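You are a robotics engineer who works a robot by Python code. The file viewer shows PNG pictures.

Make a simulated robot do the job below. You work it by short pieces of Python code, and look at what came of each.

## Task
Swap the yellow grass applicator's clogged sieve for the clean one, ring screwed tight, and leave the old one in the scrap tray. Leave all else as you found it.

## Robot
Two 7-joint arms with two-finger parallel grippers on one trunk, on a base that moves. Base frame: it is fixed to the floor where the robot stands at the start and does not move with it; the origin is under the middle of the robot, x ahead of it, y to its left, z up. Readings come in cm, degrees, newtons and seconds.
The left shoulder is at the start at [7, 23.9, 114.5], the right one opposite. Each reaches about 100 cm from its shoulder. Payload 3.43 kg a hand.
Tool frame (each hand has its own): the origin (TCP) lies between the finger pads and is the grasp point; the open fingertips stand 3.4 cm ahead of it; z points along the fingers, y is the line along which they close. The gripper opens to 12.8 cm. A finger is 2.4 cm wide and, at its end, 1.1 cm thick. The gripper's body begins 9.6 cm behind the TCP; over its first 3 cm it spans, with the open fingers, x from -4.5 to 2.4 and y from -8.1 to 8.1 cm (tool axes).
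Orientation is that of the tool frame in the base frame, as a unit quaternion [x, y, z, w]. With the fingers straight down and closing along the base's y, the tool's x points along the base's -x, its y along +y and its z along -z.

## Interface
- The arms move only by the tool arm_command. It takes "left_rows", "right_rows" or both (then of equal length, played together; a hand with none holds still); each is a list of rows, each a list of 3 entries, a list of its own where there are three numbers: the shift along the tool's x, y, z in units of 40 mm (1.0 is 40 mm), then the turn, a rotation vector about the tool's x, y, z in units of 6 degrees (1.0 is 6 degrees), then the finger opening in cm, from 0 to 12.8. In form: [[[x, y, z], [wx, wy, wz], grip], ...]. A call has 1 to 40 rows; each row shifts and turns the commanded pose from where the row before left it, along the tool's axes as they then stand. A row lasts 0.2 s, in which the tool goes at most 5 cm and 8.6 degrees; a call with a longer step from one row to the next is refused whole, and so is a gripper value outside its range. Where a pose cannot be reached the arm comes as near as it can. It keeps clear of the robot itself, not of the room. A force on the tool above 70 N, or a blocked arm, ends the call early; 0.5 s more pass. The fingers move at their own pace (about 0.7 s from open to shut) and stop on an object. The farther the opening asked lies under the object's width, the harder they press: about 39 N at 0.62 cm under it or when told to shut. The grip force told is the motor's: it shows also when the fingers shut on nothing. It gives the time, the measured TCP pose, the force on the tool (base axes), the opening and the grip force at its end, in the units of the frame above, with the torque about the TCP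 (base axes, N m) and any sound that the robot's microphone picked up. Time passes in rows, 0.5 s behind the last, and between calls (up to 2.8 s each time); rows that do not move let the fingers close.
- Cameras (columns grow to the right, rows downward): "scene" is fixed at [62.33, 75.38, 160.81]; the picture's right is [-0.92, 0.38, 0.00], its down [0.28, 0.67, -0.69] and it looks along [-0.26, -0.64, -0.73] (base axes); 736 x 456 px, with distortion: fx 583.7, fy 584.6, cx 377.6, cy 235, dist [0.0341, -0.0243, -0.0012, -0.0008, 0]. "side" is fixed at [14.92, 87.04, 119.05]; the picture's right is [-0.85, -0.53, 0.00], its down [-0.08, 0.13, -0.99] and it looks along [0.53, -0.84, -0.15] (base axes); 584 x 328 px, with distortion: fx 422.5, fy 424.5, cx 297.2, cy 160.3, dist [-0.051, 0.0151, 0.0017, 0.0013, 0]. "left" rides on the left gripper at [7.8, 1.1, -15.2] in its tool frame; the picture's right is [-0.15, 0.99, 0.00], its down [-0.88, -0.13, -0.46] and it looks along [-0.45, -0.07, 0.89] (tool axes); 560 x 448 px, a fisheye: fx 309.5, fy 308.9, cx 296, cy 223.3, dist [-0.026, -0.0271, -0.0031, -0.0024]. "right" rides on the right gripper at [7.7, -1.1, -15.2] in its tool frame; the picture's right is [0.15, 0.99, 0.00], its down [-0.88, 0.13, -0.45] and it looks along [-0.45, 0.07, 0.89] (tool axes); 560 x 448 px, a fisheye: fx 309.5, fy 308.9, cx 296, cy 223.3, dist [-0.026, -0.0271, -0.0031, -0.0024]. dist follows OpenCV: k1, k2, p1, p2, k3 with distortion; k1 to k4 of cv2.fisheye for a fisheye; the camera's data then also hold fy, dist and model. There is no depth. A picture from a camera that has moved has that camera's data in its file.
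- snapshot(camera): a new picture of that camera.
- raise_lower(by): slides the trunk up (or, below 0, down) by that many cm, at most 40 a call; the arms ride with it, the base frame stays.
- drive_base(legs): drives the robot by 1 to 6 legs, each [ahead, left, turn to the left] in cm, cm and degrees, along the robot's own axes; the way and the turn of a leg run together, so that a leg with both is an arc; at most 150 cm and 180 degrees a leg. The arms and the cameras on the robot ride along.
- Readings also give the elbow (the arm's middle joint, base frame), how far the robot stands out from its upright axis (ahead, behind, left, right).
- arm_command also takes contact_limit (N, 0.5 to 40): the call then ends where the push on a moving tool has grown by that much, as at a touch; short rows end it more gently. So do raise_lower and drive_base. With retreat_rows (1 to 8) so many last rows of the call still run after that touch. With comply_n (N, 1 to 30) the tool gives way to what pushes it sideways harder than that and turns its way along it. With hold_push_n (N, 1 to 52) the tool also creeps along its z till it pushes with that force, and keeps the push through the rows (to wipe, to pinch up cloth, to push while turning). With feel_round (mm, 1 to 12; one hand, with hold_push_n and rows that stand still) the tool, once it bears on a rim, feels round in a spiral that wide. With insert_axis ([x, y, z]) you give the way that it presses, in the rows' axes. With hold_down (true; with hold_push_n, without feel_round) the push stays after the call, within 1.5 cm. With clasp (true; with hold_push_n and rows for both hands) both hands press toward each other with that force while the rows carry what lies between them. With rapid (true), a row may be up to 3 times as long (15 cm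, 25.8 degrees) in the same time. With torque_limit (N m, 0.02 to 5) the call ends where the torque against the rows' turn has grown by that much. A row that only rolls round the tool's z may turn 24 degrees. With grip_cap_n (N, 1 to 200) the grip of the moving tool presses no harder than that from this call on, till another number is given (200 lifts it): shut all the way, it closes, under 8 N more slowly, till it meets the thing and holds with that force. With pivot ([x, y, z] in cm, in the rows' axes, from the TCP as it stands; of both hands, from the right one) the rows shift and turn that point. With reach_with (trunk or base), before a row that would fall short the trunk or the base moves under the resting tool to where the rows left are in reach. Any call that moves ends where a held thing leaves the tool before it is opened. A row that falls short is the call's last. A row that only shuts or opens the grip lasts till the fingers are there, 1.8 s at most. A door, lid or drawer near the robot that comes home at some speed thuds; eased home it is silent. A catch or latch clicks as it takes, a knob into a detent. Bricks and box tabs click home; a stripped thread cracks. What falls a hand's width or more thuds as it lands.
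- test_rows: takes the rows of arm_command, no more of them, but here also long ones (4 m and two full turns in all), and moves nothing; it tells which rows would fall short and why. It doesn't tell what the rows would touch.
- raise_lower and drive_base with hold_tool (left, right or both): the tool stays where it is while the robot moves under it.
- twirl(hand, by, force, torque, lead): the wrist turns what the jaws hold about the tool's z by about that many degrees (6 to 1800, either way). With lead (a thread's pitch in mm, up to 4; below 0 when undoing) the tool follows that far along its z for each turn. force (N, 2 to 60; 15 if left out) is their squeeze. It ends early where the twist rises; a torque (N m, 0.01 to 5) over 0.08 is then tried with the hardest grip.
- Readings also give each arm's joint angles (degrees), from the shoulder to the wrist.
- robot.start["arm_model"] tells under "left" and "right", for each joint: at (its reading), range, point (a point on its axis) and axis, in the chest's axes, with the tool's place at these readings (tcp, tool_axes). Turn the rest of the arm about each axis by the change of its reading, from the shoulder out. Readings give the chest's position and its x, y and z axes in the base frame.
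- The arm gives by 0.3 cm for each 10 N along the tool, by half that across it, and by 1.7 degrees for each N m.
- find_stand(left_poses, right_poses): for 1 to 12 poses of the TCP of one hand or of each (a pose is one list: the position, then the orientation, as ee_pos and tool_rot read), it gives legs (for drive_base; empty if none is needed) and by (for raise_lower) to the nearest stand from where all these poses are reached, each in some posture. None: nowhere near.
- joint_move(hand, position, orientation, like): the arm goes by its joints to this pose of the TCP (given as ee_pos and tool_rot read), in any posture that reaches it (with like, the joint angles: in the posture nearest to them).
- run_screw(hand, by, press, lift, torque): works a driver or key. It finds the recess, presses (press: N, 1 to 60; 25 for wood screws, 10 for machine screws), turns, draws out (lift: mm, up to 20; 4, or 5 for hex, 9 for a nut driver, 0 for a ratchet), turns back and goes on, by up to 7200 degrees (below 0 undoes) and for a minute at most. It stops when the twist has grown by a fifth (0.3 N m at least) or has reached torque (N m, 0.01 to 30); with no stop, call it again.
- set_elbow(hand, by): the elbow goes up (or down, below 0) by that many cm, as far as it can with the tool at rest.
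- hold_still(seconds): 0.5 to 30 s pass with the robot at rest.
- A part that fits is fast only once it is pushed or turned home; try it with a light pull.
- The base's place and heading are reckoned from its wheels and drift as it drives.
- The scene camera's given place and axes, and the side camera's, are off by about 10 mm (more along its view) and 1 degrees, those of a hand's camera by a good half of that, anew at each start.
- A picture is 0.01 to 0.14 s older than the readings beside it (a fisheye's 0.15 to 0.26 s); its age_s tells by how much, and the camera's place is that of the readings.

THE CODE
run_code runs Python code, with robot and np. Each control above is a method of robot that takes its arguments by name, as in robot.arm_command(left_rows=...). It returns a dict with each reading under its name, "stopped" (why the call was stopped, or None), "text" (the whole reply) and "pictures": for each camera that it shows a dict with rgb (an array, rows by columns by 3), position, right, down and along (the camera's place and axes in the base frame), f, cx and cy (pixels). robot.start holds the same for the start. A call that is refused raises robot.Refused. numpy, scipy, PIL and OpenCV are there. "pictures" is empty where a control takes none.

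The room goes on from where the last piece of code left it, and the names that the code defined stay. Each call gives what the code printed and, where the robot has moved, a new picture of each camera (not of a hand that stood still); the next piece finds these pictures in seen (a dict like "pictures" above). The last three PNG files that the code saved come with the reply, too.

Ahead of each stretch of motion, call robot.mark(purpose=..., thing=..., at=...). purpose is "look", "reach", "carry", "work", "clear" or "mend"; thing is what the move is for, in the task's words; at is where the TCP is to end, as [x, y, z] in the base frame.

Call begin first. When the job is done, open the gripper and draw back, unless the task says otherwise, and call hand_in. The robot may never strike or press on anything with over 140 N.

Request:
begin()

```text
The code runs in /workdir/runs/start0.
t: 0.0
left_ee_pos: [36.09, 47.84, 114.72]
left_tool_rot: [0.0, 1.0, 0.0, -0.002]
left_contact_force: [-0.4, 0.4, 0.4]
left_moment: [-0.01, -0.01, -0.03]
left_width: 12.81
left_grasp_force: 0.0
left_joint angles: [13.6, 116.3, 7.5, 120.7, 123.2, -94.5, 30.6]
left_elbow: [5.75, 62.08, 134.13]
right_ee_pos: [44.25, 0.38, 118.45]
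right_tool_rot: [0.0, 1.0, 0.0, 0.0]
right_contact_force: [0.8, 0.1, 0.3]
right_moment: [0.0, 0.02, 0.01]
right_width: 12.81
right_grasp_force: 0.1
right_joint angles: [104.5, 11.4, -61.3, 105.5, -65.8, 115.1, -76.7]
right_elbow: [47.79, -29.41, 126.54]
trunk travel left (down, up): [-62.5, 31.5]
robot x, y, heading: [0.14, -0.08, -0.3]
stands out: [55.6, 29.9, 71.1, 36.5]
chest position: [0.43, 0.3, 114.47]
chest axes: [[1.0, 0.0, -0.0029], [0.0, 1.0, -0.0018], [0.0029, 0.0018, 1.0]]
at 0 s; pictures: scene, right, left, side
```

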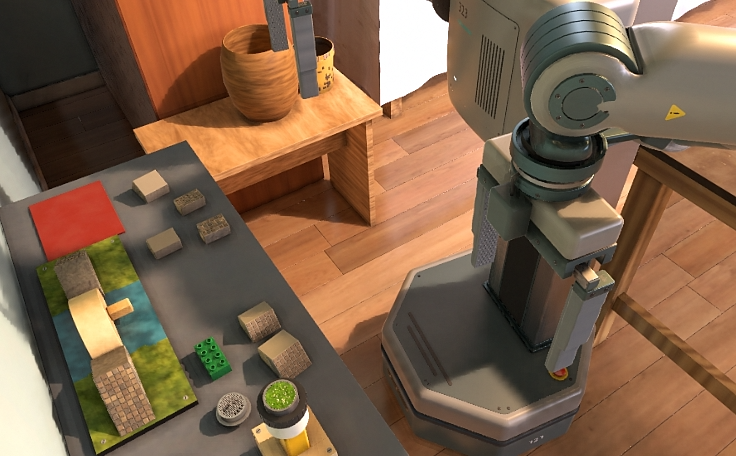

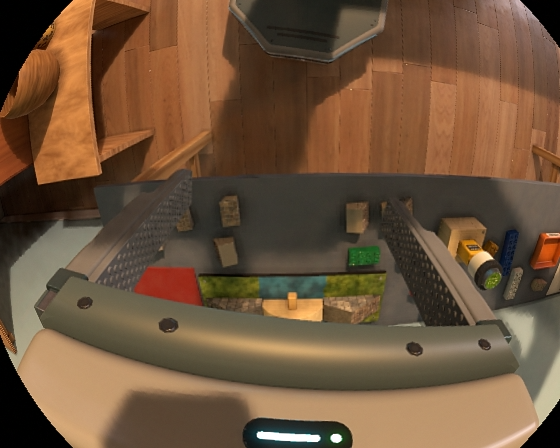

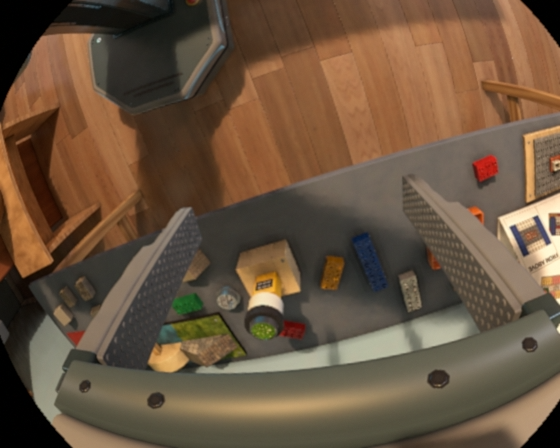

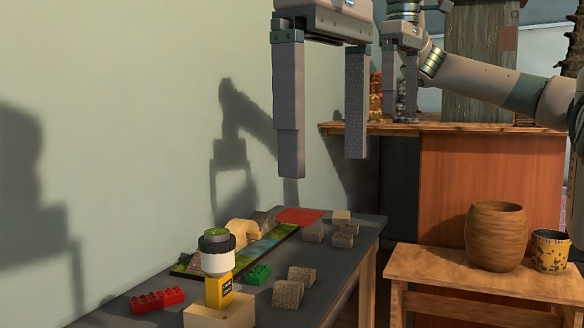

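```python
from PIL import Image
import cv2
print(robot.start.keys())
P=robot.start['pictures']
for k,v in P.items():
    print(k,{a:b for a,b in v.items() if a!='rgb'})
def crop(p,box,s,name):
    im=Image.fromarray(np.asarray(p['rgb']).astype(np.uint8)).crop(box)
    im=im.resize((im.width*s,im.height*s),Image.BICUBIC); im.save(name)
crop(P['scene'],(170,290,370,456),5,'a.png')
crop(P['side'],(120,200,320,328),5,'b.png')
crop(P['left'],(170,130,560,370),3,'c.png')
print(robot.start['arm_model'])
```

```text
dict_keys(['stopped', 'text', 't', 'left_ee_pos', 'left_tool_rot', 'left_contact_force', 'left_moment', 'left_width', 'left_grasp_force', 'left_joint angles', 'left_elbow', 'right_ee_pos', 'right_tool_rot', 'right_contact_force', 'right_moment', 'right_width', 'right_grasp_force', 'right_joint angles', 'right_elbow', 'trunk travel left (down, up)', 'robot x, y, heading', 'stands out', 'chest position', 'chest axes', 'pictures', 'arm_model'])
scene {'position': array([ 62.33,  75.38, 160.81]), 'right': array([-0.9238,  0.3829,  0.    ]), 'down': array([ 0.2779,  0.6704, -0.688 ]), 'along': array([-0.2635, -0.6356, -0.7257]), 'f': 583.7, 'cx': 377.6, 'cy': 235.0, 'fy': 584.6, 'dist': array([ 0.0341, -0.0243, -0.0012, -0.0008,  0.    ]), 'model': 'radial', 'age_s': 0.03}
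right {'position': array([ 36.6 ,  -0.77, 133.61]), 'right': array([-0.1467,  0.9892,  0.0011]), 'down': array([0.8811, 0.1302, 0.4547]), 'along': array([ 0.4496,  0.0677, -0.8906]), 'f': 309.5, 'cx': 296.0, 'cy': 223.3, 'fy': 308.9, 'dist': array([-0.026 , -0.0271, -0.0031, -0.0024]), 'model': 'fisheye', 'age_s': 0.177}
left {'position': array([ 28.47,  48.78, 129.74]), 'right': array([ 0.1466,  0.9892, -0.0022]), 'down': array([ 0.8819, -0.1297,  0.4533]), 'along': array([ 0.4481, -0.0684, -0.8913]), 'f': 309.5, 'cx': 296.0, 'cy': 223.3, 'fy': 308.9, 'dist': array([-0.026 , -0.0271, -0.0031, -0.0024]), 'model': 'fisheye', 'age_s': 0.246}
side {'position': array([ 14.92,  87.04, 119.05]), 'right': array([-0.8453, -0.5343,  0.    ]), 'down': array([-0.0799,  0.1263, -0.9888]), 'along': array([ 0.5283, -0.8358, -0.1495]), 'f': 422.5, 'cx': 297.2, 'cy': 160.3, 'fy': 424.5, 'dist': array([-0.051 ,  0.0151,  0.0017,  0.0013,  0.    ]), 'model': 'radial', 'age_s': 0.031}
{'left': {'at': [13.61, 116.3, 7.54, 120.68, 123.24, -94.47, 30.6], 'range': [[-66.0, 170.0], [-23.0, 147.0], [-147.0, 147.0], [2.0, 144.0], [-164.0, 164.0], [-115.0, 115.0], [-172.0, 172.0]], 'point': [[6.67, 16.12, 0.08], [6.67, 23.74, 0.1], [5.31, 35.25, 5.65], [5.2, 61.92, 19.75], [15.69, 58.87, 22.41], [35.33, 47.25, 24.26], [35.36, 47.26, 18.76]], 'axis': [[0.0, -1.0, -0.0018], [0.9712, -0.0004, 0.2382], [0.1055, -0.8957, -0.432], [0.3392, 0.4408, -0.8311], [-0.8578, 0.5076, -0.0809], [-0.509, -0.8608, -0.0046], [-0.0048, -0.0025, 1.0]], 'slides': [False, False, False, False, False, False, False], 'tcp': [35.44, 47.31, 0.67], 'tool_axes': [[-1.0, 0.0, -0.0048], [0.0, 1.0, 0.0025], [0.0048, 0.0025, -1.0]]}, 'right': {'at': [104.54, 11.4, -61.26, 105.52, -65.8, 115.1, -76.73], 'range': [[-66.0, 170.0], [-23.0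, 147.0], [-147.0, 147.0], [2.0, 144.0], [-164.0, 164.0], [-115.0, 115.0], [-172.0, 172.0]], 'point': [[6.67, -16.53, 0.03], [6.67, -24.15, 0.01], [18.85, -26.7, 3.21], [47.43, -29.83, 12.32], [48.19, -20.23, 18.13], [43.39, -0.08, 27.87], [43.42, -0.06, 22.37]], 'axis': [[0.0, -1.0, -0.0018], [0.2538, 0.0017, -0.9672], [0.9482, -0.1981, 0.2485], [-0.3145, -0.4729, 0.8231], [-0.2099, 0.8803, 0.4255], [-0.9733, -0.2294, -0.0056], [0.0051, 0.0028, -1.0]], 'slides': [False, False, False, False, False, False, False], 'tcp': [43.51, -0.01, 4.27], 'tool_axes': [[-1.0, 0.0002, -0.0051], [0.0002, 1.0, 0.0028], [0.0051, 0.0028, -1.0]]}}
at 0 s; pictures: a.png, b.png, c.png
```

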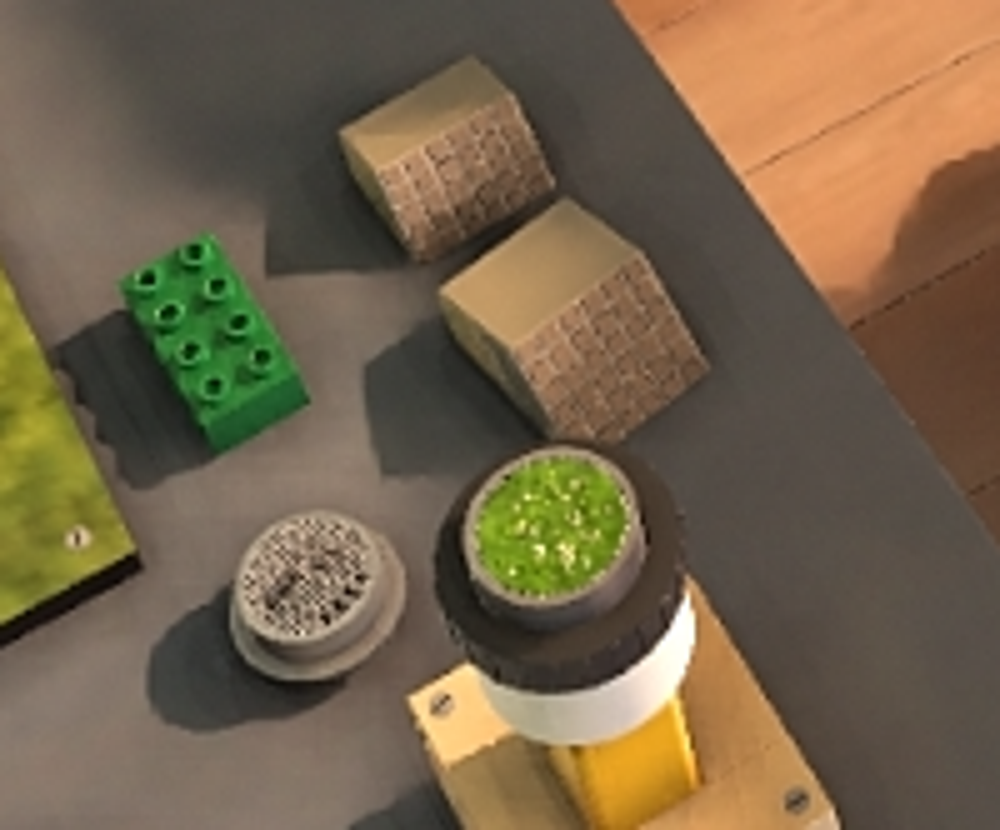

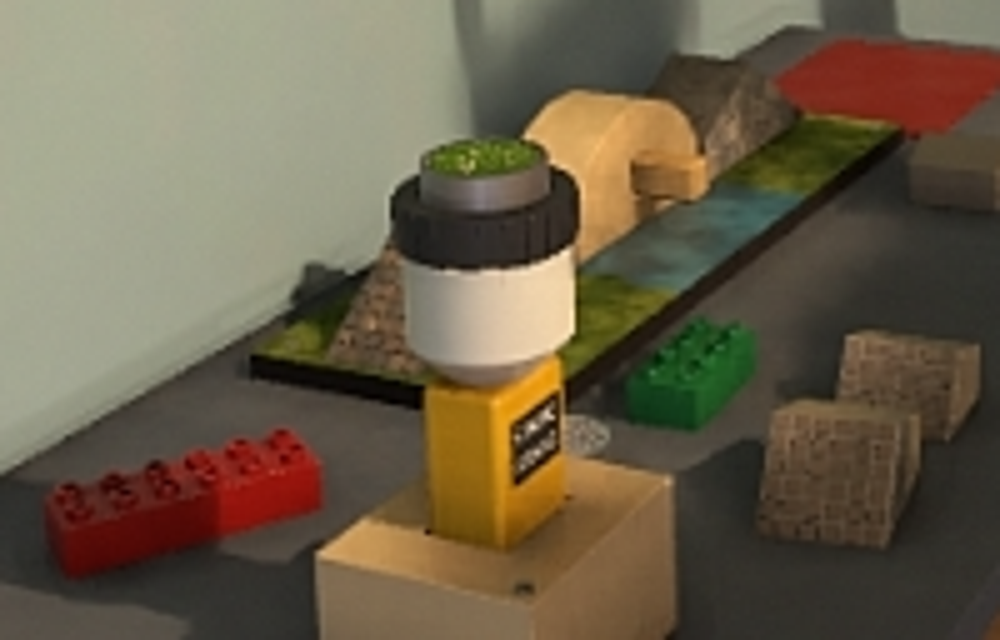

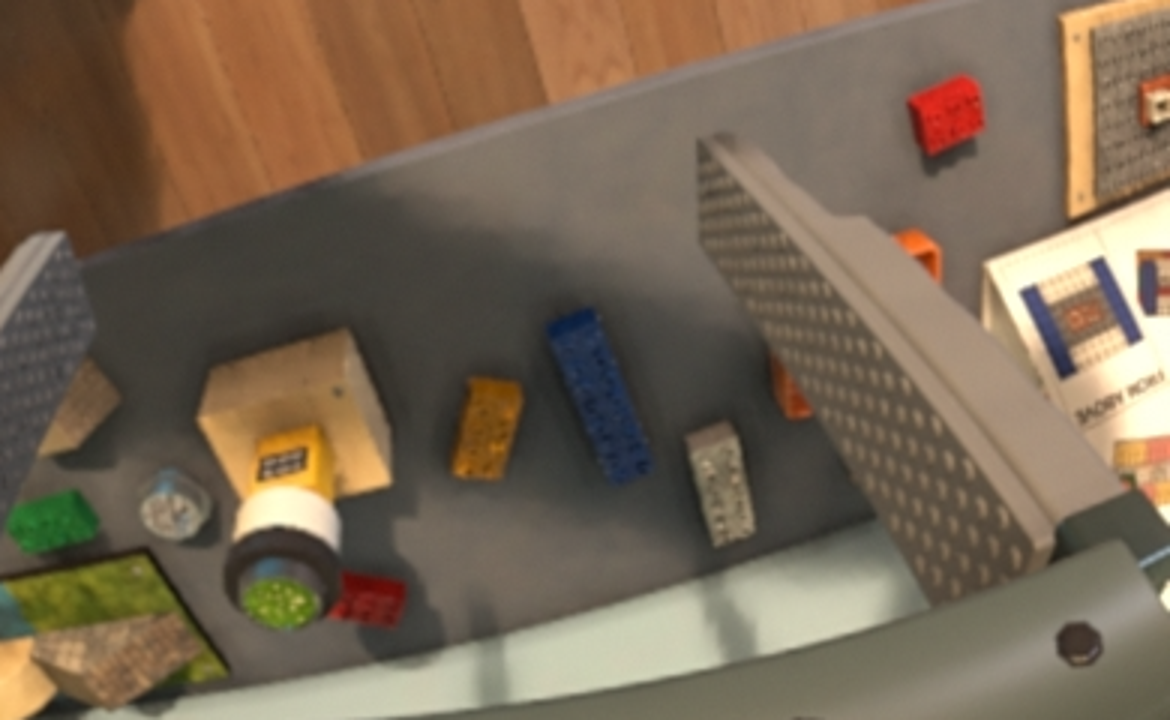

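```python
crop(P['right'],(400,170,560,330),6,'a.png')
crop(P['left'],(400,100,560,330),5,'b.png')
crop(P['scene'],(0,130,420,456),3,'c.png')
def ray(p,u,v):
    K=np.array([[p['f'],0,p['cx']],[0,p['fy'],p['cy']],[0,0,1.]])
    pt=np.array([[[u,v]]],float)
    if p['model']=='fisheye':
        n=cv2.fisheye.undistortPoints(pt,K,np.array(p['dist'],float))[0,0]
    else:
        n=cv2.undistortPoints(pt,K,np.array(p['dist'],float))[0,0]
    d=n[0]*np.array(p['right'])+n[1]*np.array(p['down'])+np.array(p['along'])
    return np.array(p['position'],float),d/np.linalg.norm(d)
def proj(p,X):
    X=np.atleast_2d(X).astype(float)
    R=np.array([p['right'],p['down'],p['along']])
    c=(X-np.array(p['position']))@R.T
    K=np.array([[p['f'],0,p['cx']],[0,p['fy'],p['cy']],[0,0,1.]])
    if p['model']=='fisheye':
        return cv2.fisheye.projectPoints(c.reshape(-1,1,3),np.zeros(3),np.zeros(3),K,np.array(p['dist'],float))[0].reshape(-1,2)
    return cv2.projectPoints(c,np.zeros(3),np.zeros(3),K,np.array(p['dist'],float))[0].reshape(-1,2)
def tri(obs):
    A=np.zeros((3,3));b=np.zeros(3);rs=[]
    for p,u,v in obs:
        o,d=ray(p,u,v);M=np.eye(3)-np.outer(d,d);A+=M;b+=M@o;rs.append((o,M))
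    X=np.linalg.solve(A,b)
    return X.round(2),[round(float(np.linalg.norm(M@(X-o))),2) for o,M in rs]
def onz(p,u,v,z):
    o,d=ray(p,u,v);return (o+d*(z-o[2])/d[2]).round(2)
print('old sieve top',tri([(P['scene'],170+551/5-.5,290+524/5-.5),(P['side'],120+483/5-.5,200+157/5-.5),(P['left'],170+281/3-.5,130+603/3-.5),(P['right'],494,279)]))
print('clean top',tri([(P['scene'],170+307/5-.5,290+576/5-.5),(P['side'],120+575/5-.5,200+436/5-.5),(P['left'],170+170/3-.5,130+513/3-.5)]))
```

```text
old sieve top (array([60.64, 39.04, 97.77]), [0.82, 0.07, 0.71, 0.55])
clean top (array([66.38, 29.24, 83.15]), [0.86, 0.56, 0.83])
at 0 s; pictures: a.png, b.png, c.png
```

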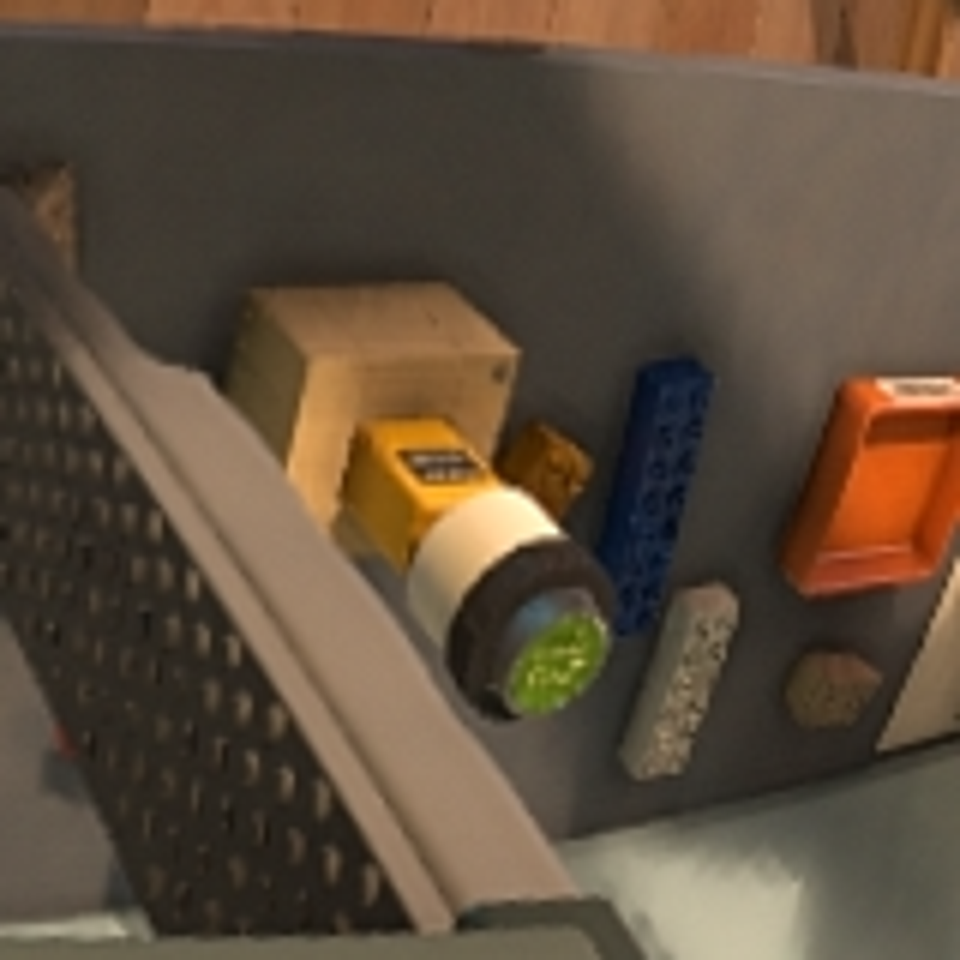

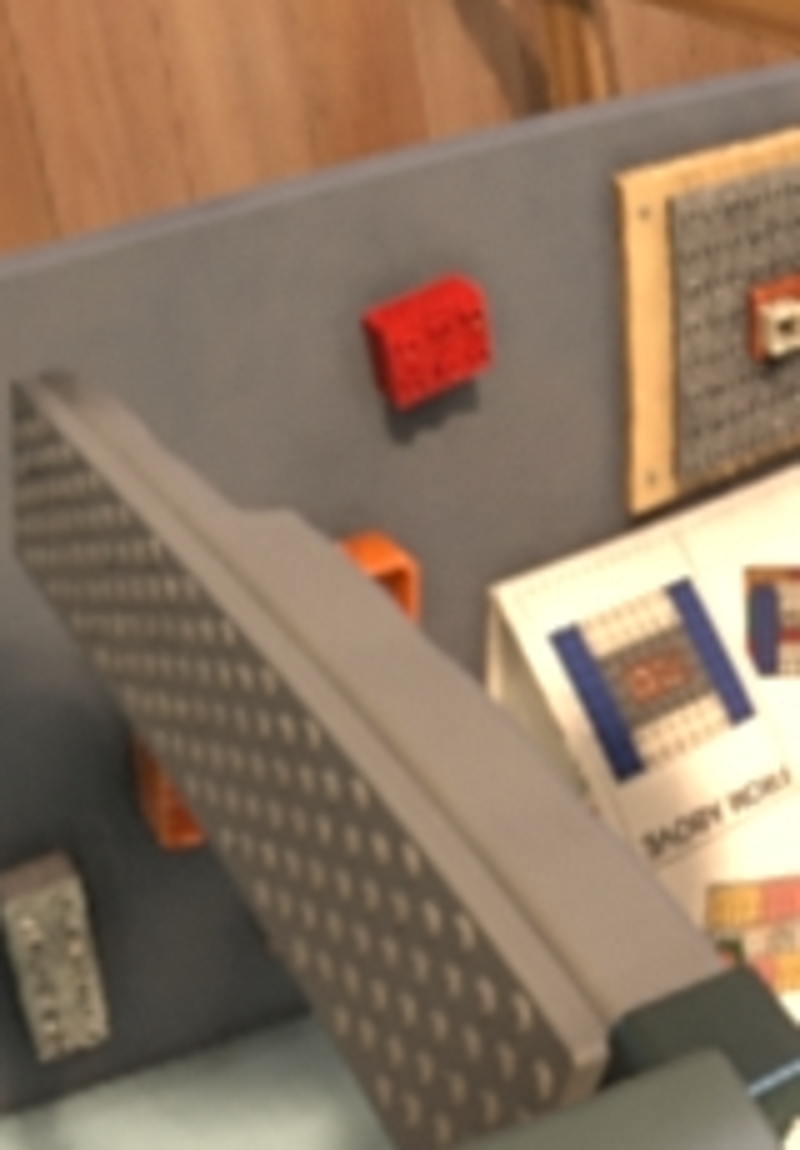

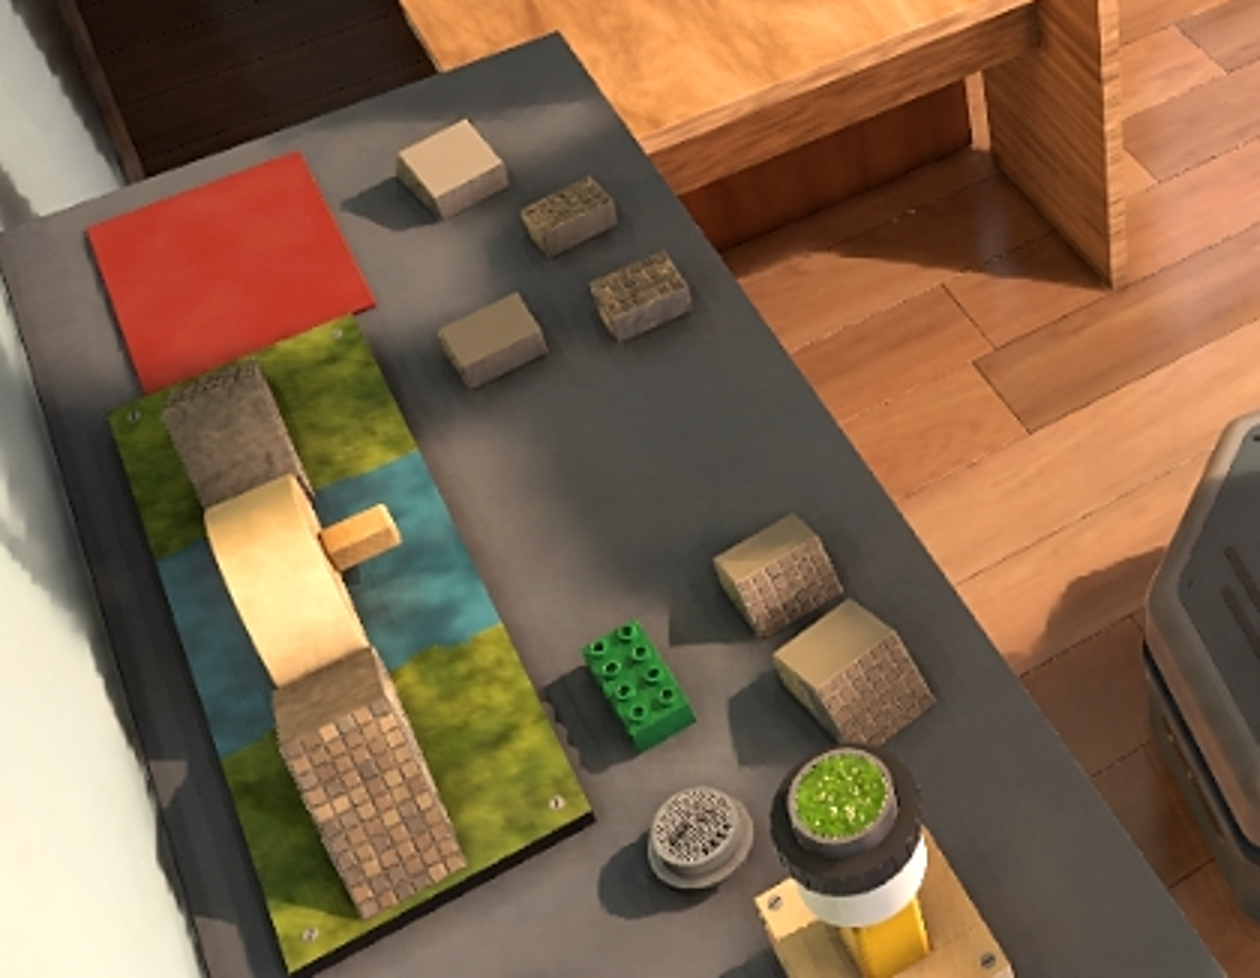

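```python
S,D,L,Rr=P['scene'],P['side'],P['left'],P['right']
print('board corner',tri([(S,593/3-.5,130+812/3-.5),(L,170+147/3-.5,130+550/3-.5),(Rr,386,273)]))
print('board far corner',tri([(S,290/3-.5,130+972/3-.5),(L,170+228/3-.5,130+677/3-.5),(D,120+252/5-.5,200+355/5-.5)]))
print('table corner',tri([(S,557/3-.5,130+32/3-.5),(D,387,216),(Rr,95,187),(L,29,284)]))
print('block screw',tri([(S,170+797/5-.5,290+801/5-.5),(D,120+524/5-.5,200+589/5-.5),(Rr,400+498/6-.5,170+374/6-.5),(L,170+338/3-.5,130+391/3-.5)]))
for n,(u,v) in dict(a=(400+850/6,170+410/6),b=(400+805/6,170+592/6),c=(400+930/6,170+578/6)).items(): print('tray',n,onz(Rr,u,v,83))
print('tray L',onz(L,400+415/5,100+560/5,83),onz(L,400+160/5,100+845/5,83))
print('edge',onz(L,200,215,81),onz(L,500,127,81))
print('back table leg',onz(S,598,338,0),'rail',onz(S,736,395,20),'top',onz(S,640,150,75),onz(S,736,212,75))
print('front leg', onz(L,483,88,0), onz(L,138,192,0))
q=[0,1,0,0]
print(robot.find_stand(left_poses=[[60.6,39,99]+q,[66.4,29.2,85]+q,[63,71,88]+q],right_poses=[[60.6,39,97]+q,[60.6,39,104]+q]))
```

```text
board corner (array([71.95, 25.06, 80.69]), [1.34, 0.66, 0.78])
board far corner (array([85.17, 28.55, 82.04]), [0.94, 1.14, 0.46])
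table corner (array([ 61.41, -40.58,  80.48]), [1.39, 0.4, 0.59, 0.87])
block screw (array([56.76, 42.07, 85.4 ]), [1.23, 0.16, 0.82, 0.54])
tray a [57.22 66.14 83.  ]
tray b [66.42 69.33 83.  ]
tray c [65.1  80.43 83.  ]
tray L [54.79 81.21 83.  ] [66.12 70.64 83.  ]
edge [48.78 28.12 81.  ] [38.55 85.62 81.  ]
back table leg [-44.46   4.38   0.  ] rail [-53.47  41.42  20.  ] top [-35.83  -1.49  75.  ] [-40.39  22.83  75.  ]
front leg [ 35.76 136.29   0.  ] [ 65.03 -36.16   0.  ]
{'stopped': None, 'text': 'legs: [[15.0, 22.5, 0.0]]\nby: 0.0', 'legs': [[15.0, 22.5, 0.0]], 'by': 0.0, 'pictures': {}}
at 0 s; pictures: scene, side
```

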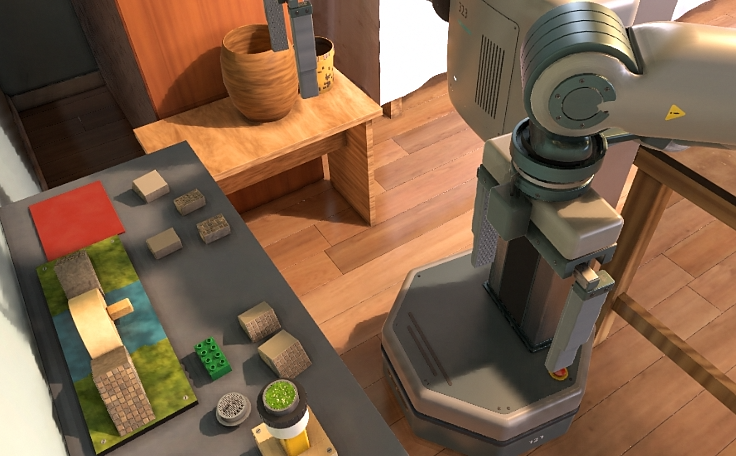

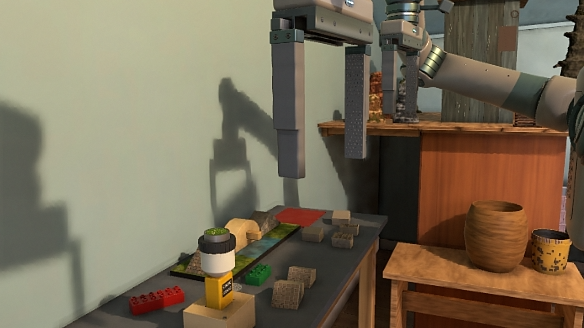

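```python
robot.mark(purpose="reach",thing="the grass applicator's ring",at=[49.3,32.4,118.5])
r=robot.drive_base(legs=[[5,32,0]])
print(r['text'])
```

```text
t: 3.0
left_ee_pos: [41.24, 78.77, 114.71]
left_tool_rot: [0.002, 1.0, -0.001, 0.0]
left_contact_force: [-0.6, -0.1, -0.4]
left_moment: [-0.02, 0.0, -0.04]
left_width: 12.81
left_grasp_force: 0.2
left_joint angles: [13.5, 116.4, 7.6, 120.7, 123.3, -94.5, 30.6]
left_elbow: [10.75, 93.45, 134.04]
right_ee_pos: [49.25, 31.6, 118.48]
right_tool_rot: [0.002, 1.0, -0.001, -0.001]
right_contact_force: [0.2, -1.2, 0.5]
right_moment: [-0.01, -0.05, -0.01]
right_width: 12.81
right_grasp_force: 0.1
right_joint angles: [104.6, 11.4, -61.3, 105.5, -65.7, 115.1, -76.7]
right_elbow: [52.6, 1.77, 126.62]
trunk travel left (down, up): [-62.5, 31.5]
robot x, y, heading: [4.79, 31.37, -0.1]
stands out: [55.6, 29.9, 71.0, 36.5]
chest position: [5.34, 31.51, 114.51]
chest axes: [[1.0, -0.0025, -0.0028], [0.0025, 1.0, -0.0014], [0.0028, 0.0014, 1.0]]
at 3 s; pictures: scene, right, left, side
```

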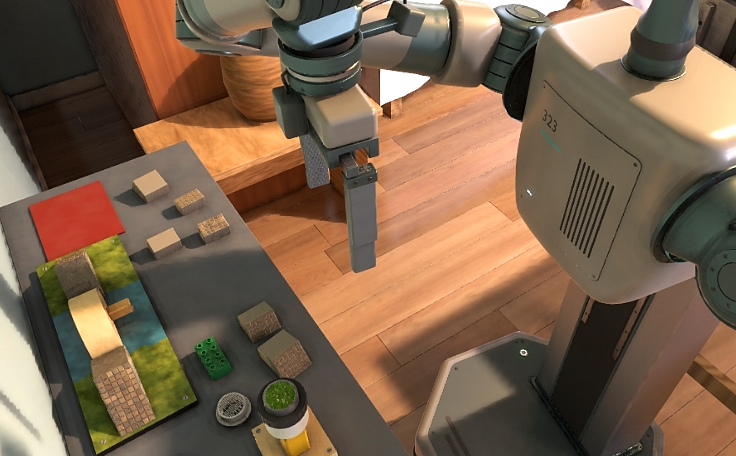

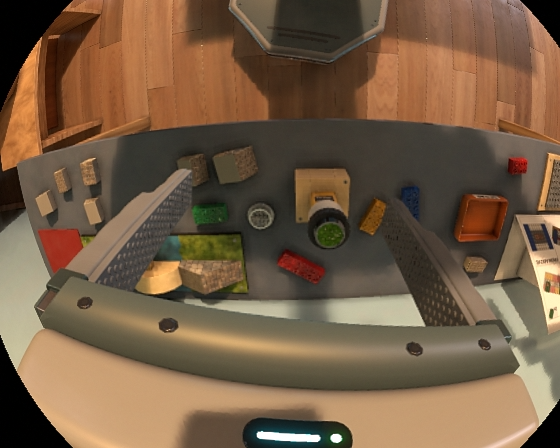

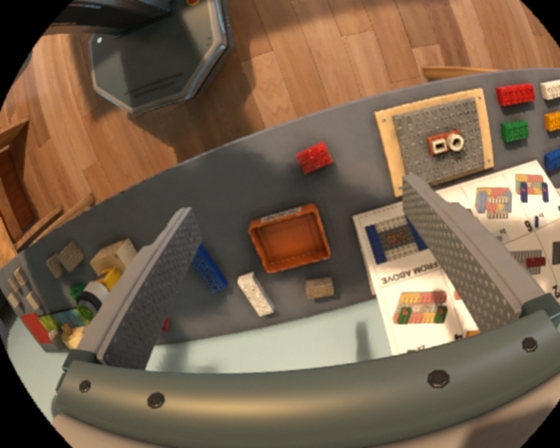

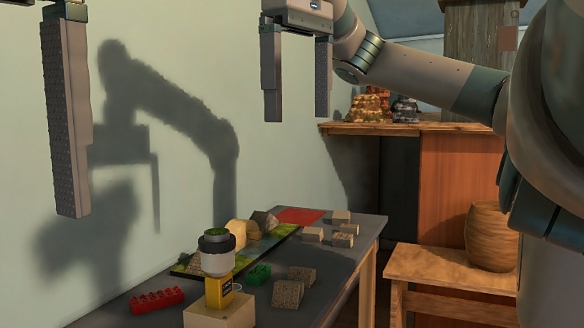

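```python
P1=dict(seen); r1=r
from PIL import ImageDraw
def gcrop(p,box,s,name,pts=None,grid=10,gam=1.0):
    a=np.asarray(p['rgb']).astype(float)
    a=(255*(a/255)**gam).clip(0,255).astype(np.uint8)
    im=Image.fromarray(a).crop(box)
    im=im.resize((im.width*s,im.height*s),Image.BICUBIC)
    d=ImageDraw.Draw(im)
    if pts is not None:
        for u,v in pts:
            x,y=(u+.5-box[0])*s,(v+.5-box[1])*s
            d.ellipse([x-1.5,y-1.5,x+1.5,y+1.5],fill=(255,0,255))
    im.save(name)
gcrop(P1['right'],(160,150,420,290),5,'a.png',gam=.7)
gcrop(P1['left'],(160,130,440,320),4,'b.png',gam=.7)
gcrop(P1['scene'],(280,100,420,290),5,'c.png',gam=.7)
```

```text
at 3 s; pictures: a.png, b.png, c.png
```

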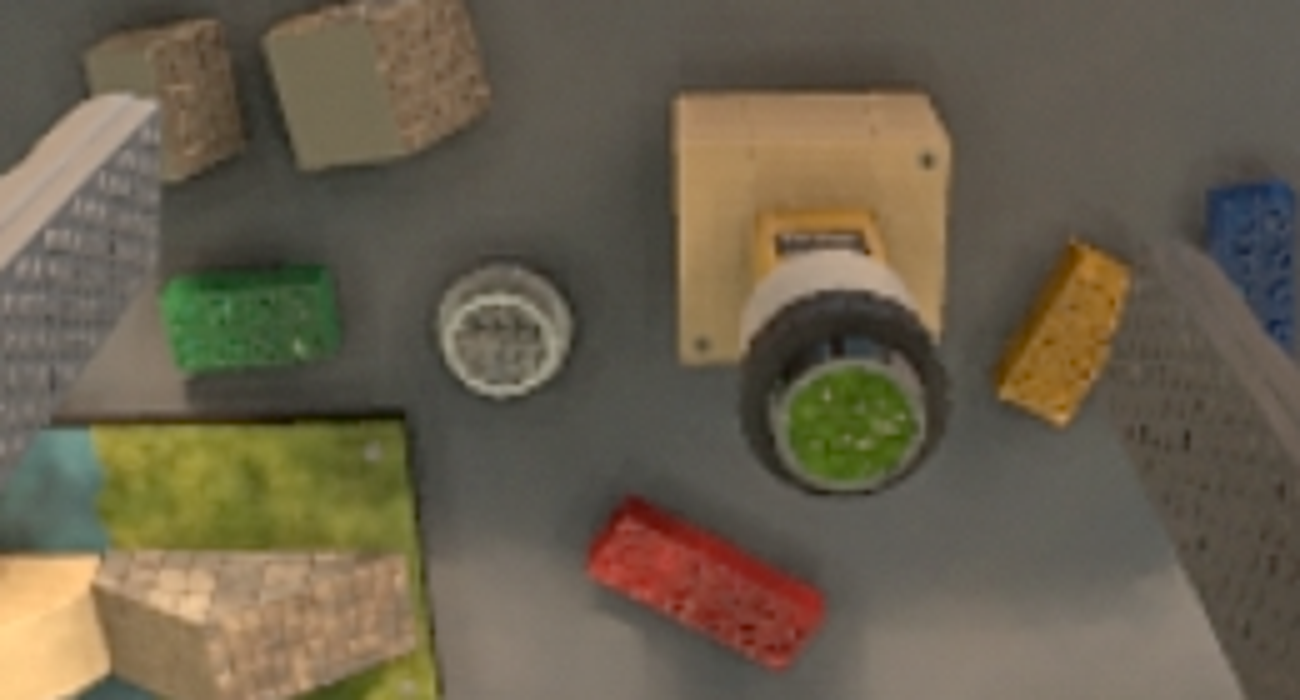

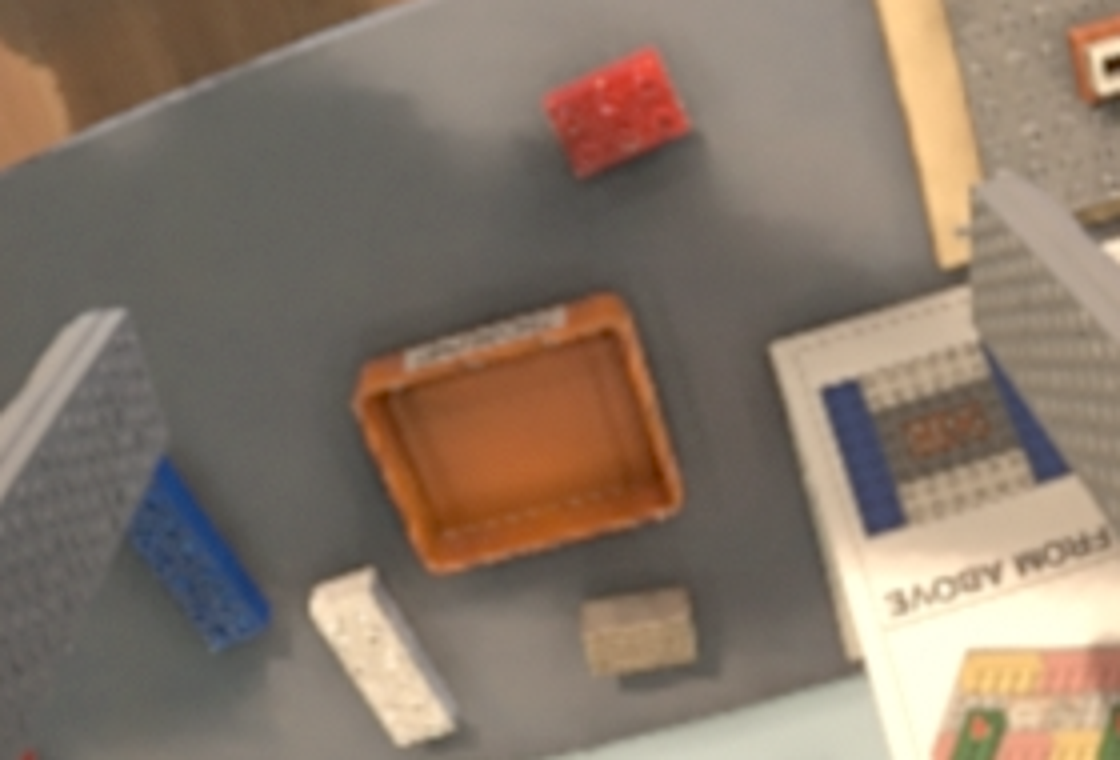

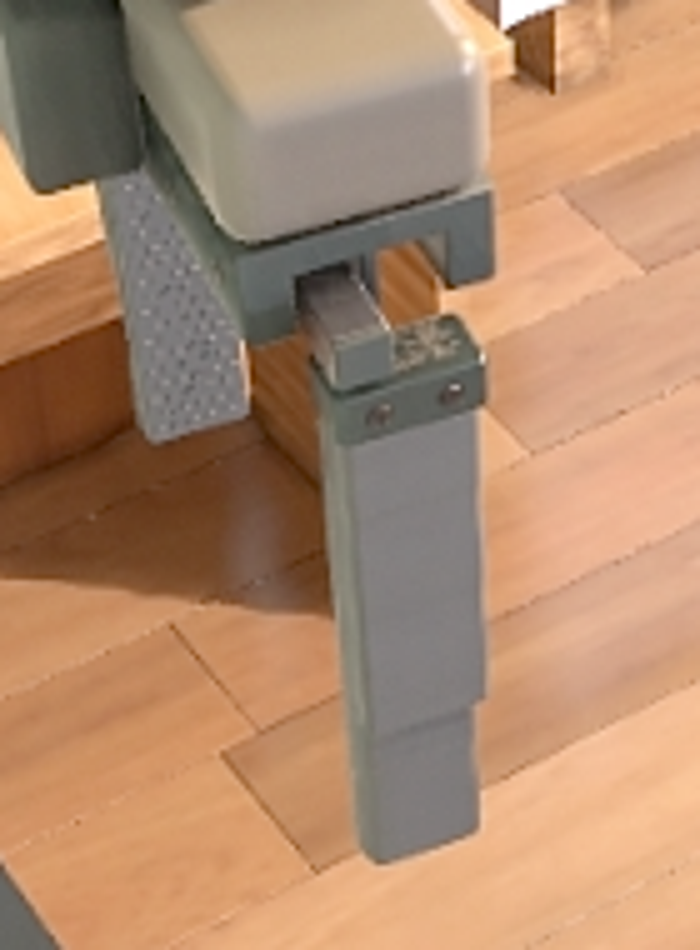

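```python
from scipy.spatial.transform import Rotation as Rot
def T(r,h): return np.array(r[h+'_ee_pos'],float),Rot.from_quat(r[h+'_tool_rot']).as_matrix()
def fingerpts(r,h):
    p,R=T(r,h);w=r[h+'_width']/2
    pts=[[x,s*(w+t),z] for s in(-1,1) for x in(-1.2,1.2) for t,z in((0,3.4),(1.1,3.4),(0,0),(0,-3),(0,-6))]
    return np.array(pts)@R.T+p
for h,n in(('right','a.png'),('left','b.png')):
    gcrop(P1[h],(60,150,520,380),3,n,pts=proj(P1[h],fingerpts(r1,h)),gam=.7)
    p,R=T(r1,h);c=P1[h]
    print(h,R.T@(c['position']-p),R.T@c['right'],R.T@c['down'],R.T@c['along'])
gcrop(P1['side'],(0,0,360,230),4,'c.png',pts=proj(P1['side'],np.vstack([fingerpts(r1,'right'),fingerpts(r1,'left')])),gam=.7)
print(tri([(Rr,400+560/6-.5,170+663/6-.5),(L,170+281/3-.5,130+603/3-.5),(P1['right'],160+851/5-.5,150+425/5-.5)]))
```

```text
right [  7.67552053  -1.21089335 -15.11231359] [ 0.14695813  0.98911959 -0.00108886] [-0.87957117  0.13020792 -0.45761838] [-0.45251379  0.06818639  0.8891637 ]
left [  7.64543821   1.3291064  -15.16271911] [-1.45243617e-01  9.89391509e-01  3.21808491e-04] [-0.88222276 -0.12937769 -0.45263862] [-0.44787125 -0.06602592  0.89163563]
(array([61.21, 38.37, 97.52]), [0.25, 0.68, 0.61])
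at 3 s; pictures: a.png, b.png, c.png
```

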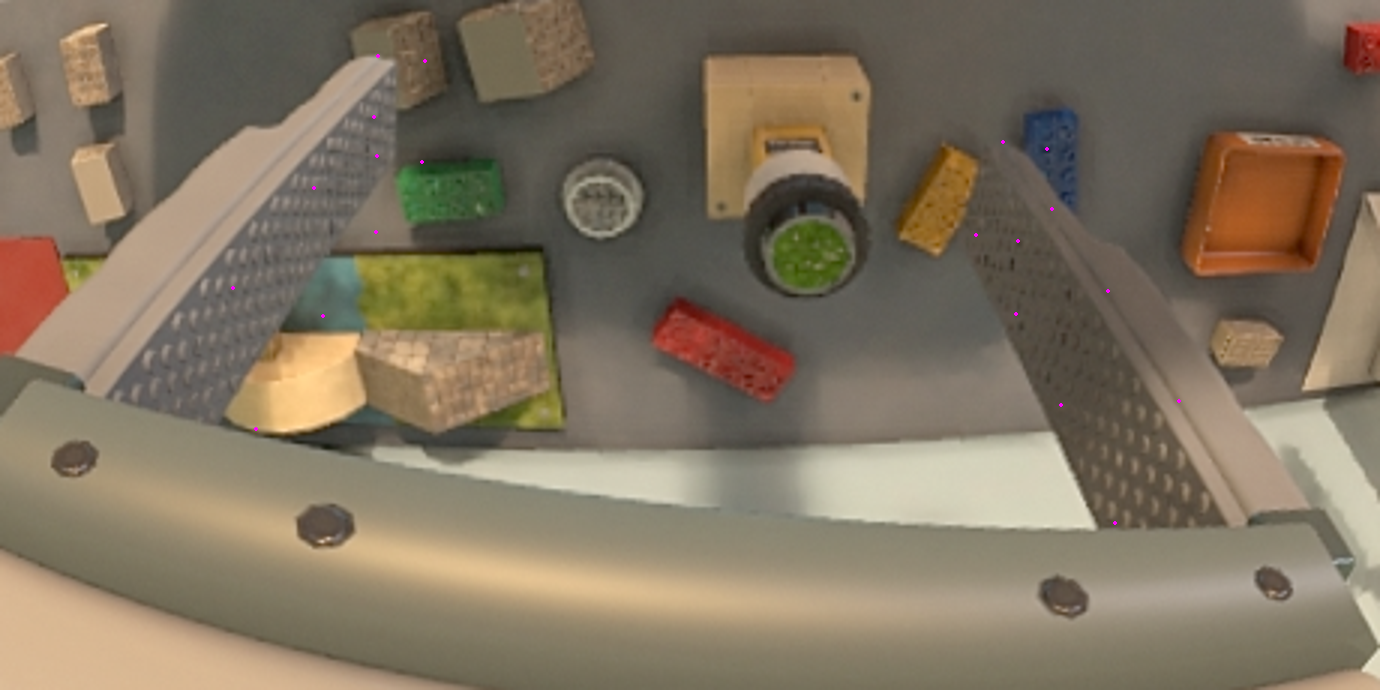

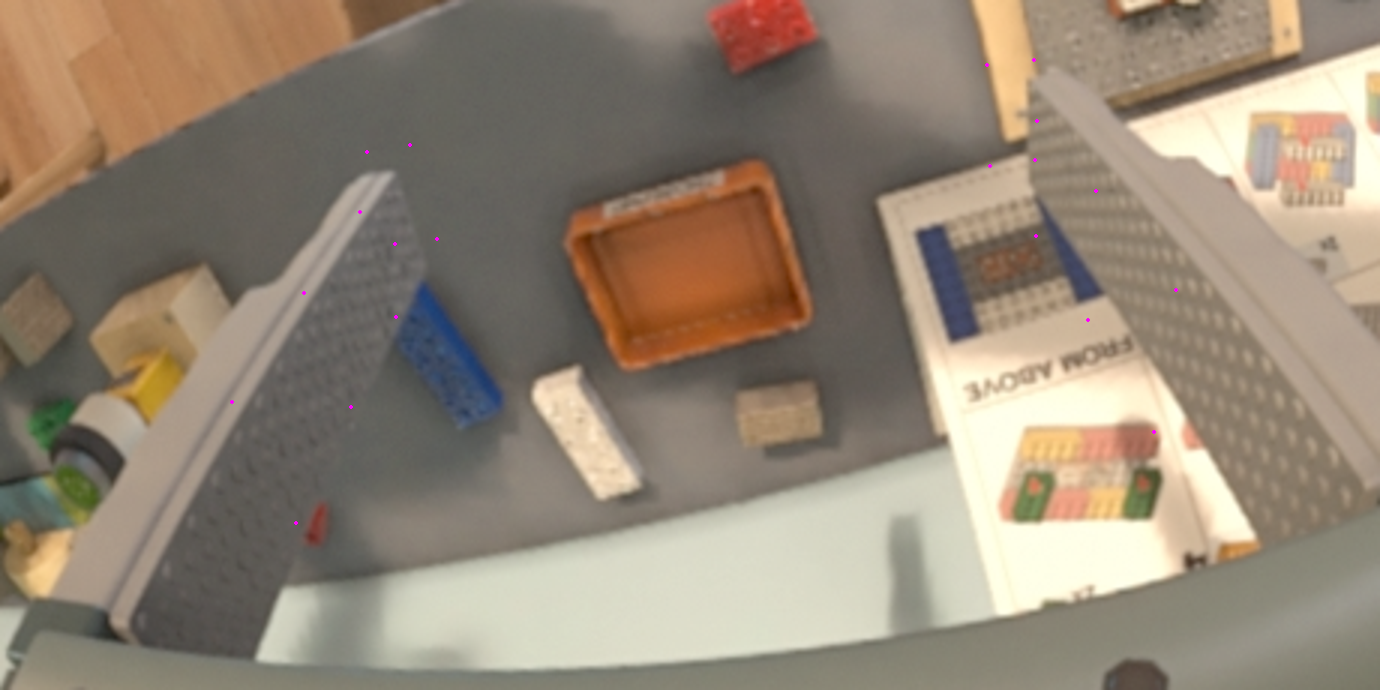

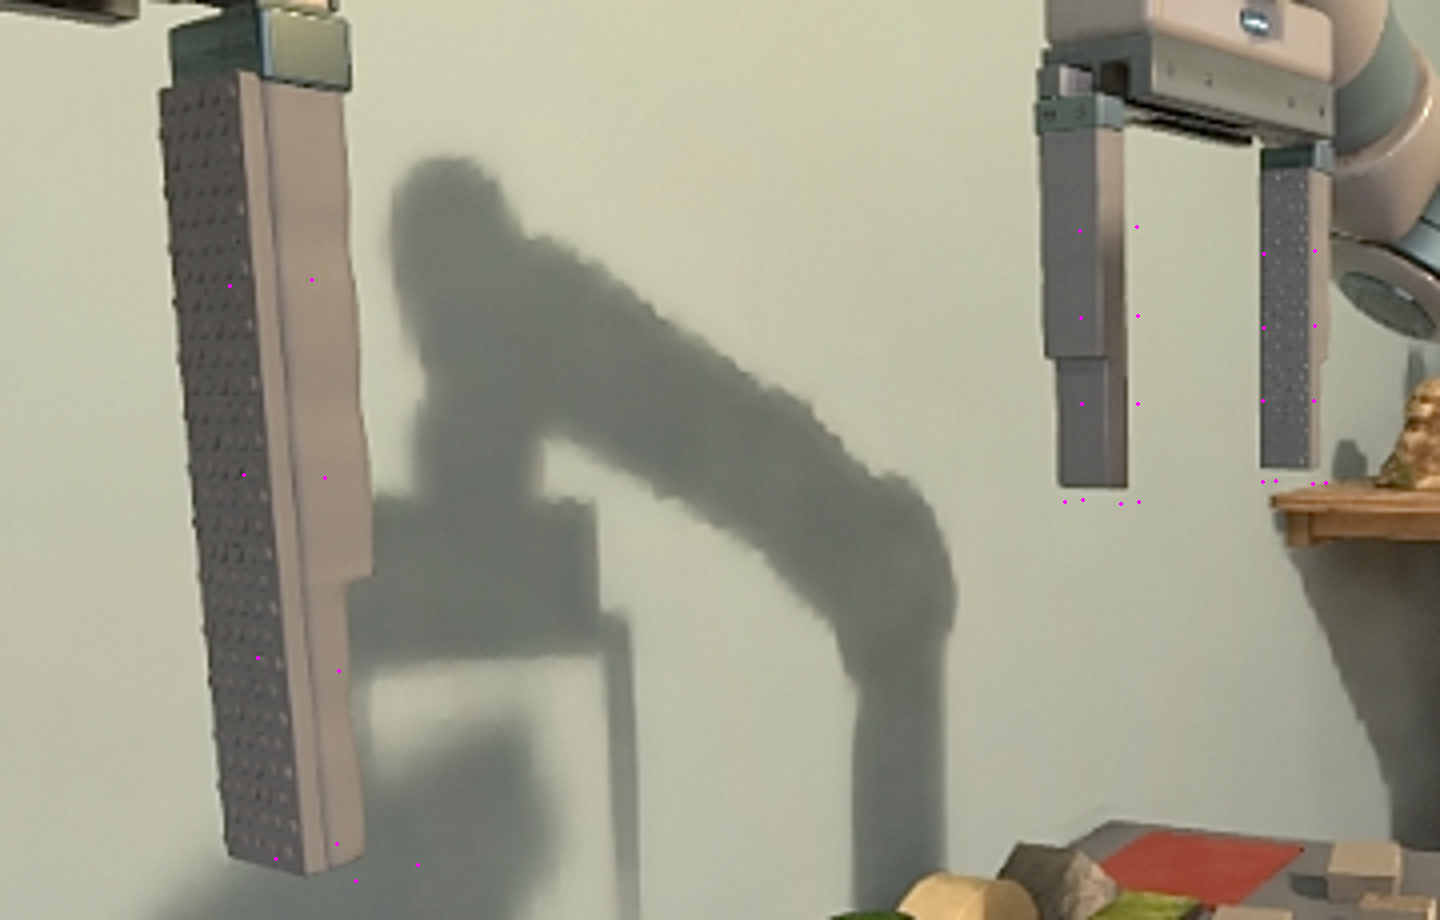

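```python
from scipy.spatial.transform import Slerp
R0=Rot.from_quat([0,1,0,0]).as_matrix()
def Ryaw(a): return Rot.from_euler('z',a,degrees=True).as_matrix()@R0
def mkrows(p,R,poses):
    rows=[]
    for q,Q,g in poses:
        rows.append([list(map(float,R.T@(q-p)/4)),list(map(float,Rot.from_matrix(R.T@Q).as_rotvec(degrees=True)/6)),float(g)])
        p,R=q,Q
    return rows
def path(p,R,g0,way,R1,g1,n,rnd=2.0):
    # polyline with rounded corners, eased in time
    pts=[np.array(p,float)]+[np.array(w,float) for w in way]
    dense=[pts[0]]
    for i in range(1,len(pts)-1):
        a,b,c=pts[i-1],pts[i],pts[i+1]
        k=min(rnd,np.linalg.norm(b-a)/2,np.linalg.norm(c-b)/2)
        s=b+(a-b)/np.linalg.norm(a-b)*k;e=b+(c-b)/np.linalg.norm(c-b)*k
        for t in np.linspace(0,1,12): dense.append((1-t)**2*s+2*t*(1-t)*b+t*t*e)
    dense.append(pts[-1]);dense=np.array(dense)
    cum=np.r_[0,np.cumsum(np.linalg.norm(np.diff(dense,axis=0),axis=1)+1e-9)]
    sl=Slerp([0,1],Rot.from_matrix([R,R1]));out=[]
    for i in range(1,n+1):
        t=i/n;s=0.3*t+0.7*(3*t*t-2*t**3);s=min(s,1)
        q=np.array([np.interp(s*cum[-1],cum,dense[:,j]) for j in range(3)])
        out.append((q,sl(s).as_matrix(),g0+(g1-g0)*s))
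    return out
def show(r):
    for k in('stopped','t','left_ee_pos','left_tool_rot','left_contact_force','left_moment','left_width','left_grasp_force','left_joint angles','right_ee_pos','right_tool_rot','right_contact_force','right_moment','right_width','right_grasp_force','right_joint angles'): print(k,r.get(k))
p,R=T(r,'right')
rows=mkrows(p,R,path(p,R,12.8,[[61.0,38.6,104.5]],R0,9.0,9))
t=robot.test_rows(right_rows=rows);print(t['text'])
robot.mark(purpose="reach",thing="the grass applicator's ring",at=[61.0,38.6,104.5])
r=robot.arm_command(right_rows=rows);print(r['text']);r2=r
```

```text
every row is in reach
t: 6.3
left_ee_pos: [41.24, 78.82, 114.68]
left_tool_rot: [0.001, 1.0, -0.001, 0.0]
left_contact_force: [0.3, 0.0, 0.1]
left_moment: [-0.03, 0.02, -0.01]
left_width: 12.81
left_grasp_force: 0.0
left_joint angles: [13.6, 116.3, 7.5, 120.8, 123.3, -94.4, 30.7]
left_elbow: [10.75, 93.45, 134.04]
right_ee_pos: [60.8, 38.64, 104.64]
right_tool_rot: [0.001, 1.0, -0.001, 0.002]
right_contact_force: [1.0, 0.2, 0.1]
right_moment: [-0.02, -0.01, 0.01]
right_width: 8.97
right_grasp_force: 0.0
right_joint angles: [102.2, 6.7, -84.8, 90.1, -78.2, 96.5, -95.4]
right_elbow: [53.84, 5.69, 123.93]
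right joints allow a turn about the tool's z of: [310.0, -70.0]
trunk travel left (down, up): [-62.5, 31.5]
robot x, y, heading: [4.79, 31.36, -0.1]
stands out: [60.1, 29.9, 71.1, 31.7]
chest position: [5.41, 31.49, 114.46]
chest axes: [[1.0, -0.0025, -0.0031], [0.0025, 1.0, -0.002], [0.0031, 0.002, 1.0]]
at 6 s; pictures: scene, right, side
```

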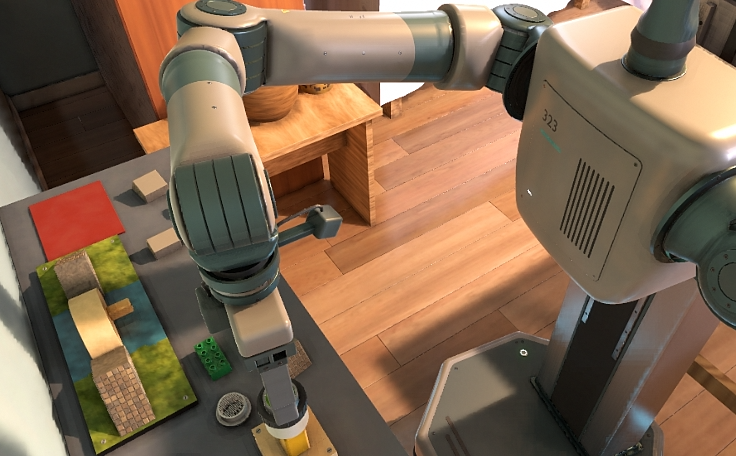

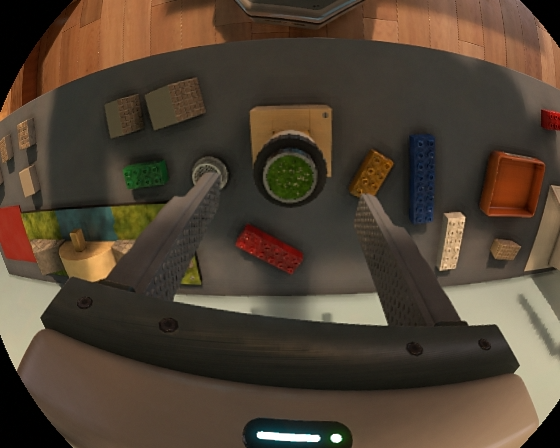

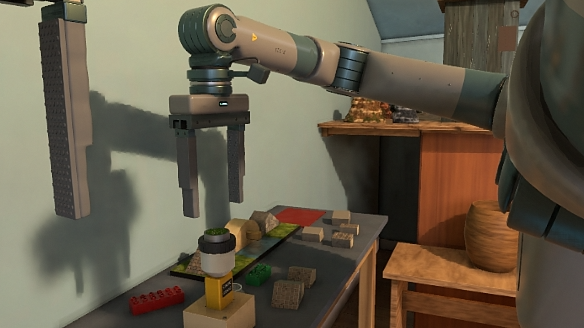

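```python
P2=dict(seen)
def avgsnap(cam,n=6):
    ps=[robot.snapshot(camera=cam)['pictures'][cam] for i in range(n)]
    p=dict(ps[-1]);p['rgb']=np.mean([np.asarray(q['rgb'],float) for q in ps],0)
    p['spread']=np.std([q['position'] for q in ps],0)
    return p
for c in('right','side','scene'): P2[c]=avgsnap(c)
print(P2['right']['spread'])
gcrop(P2['right'],(180,90,400,250),6,'a.png',gam=.6)
gcrop(P2['side'],(160,160,280,328),7,'b.png',gam=.7)
gcrop(P2['scene'],(170,320,330,456),7,'c.png',gam=.7)
```

```text
[0. 0. 0.]
at 6 s; pictures: a.png, b.png, c.png
```

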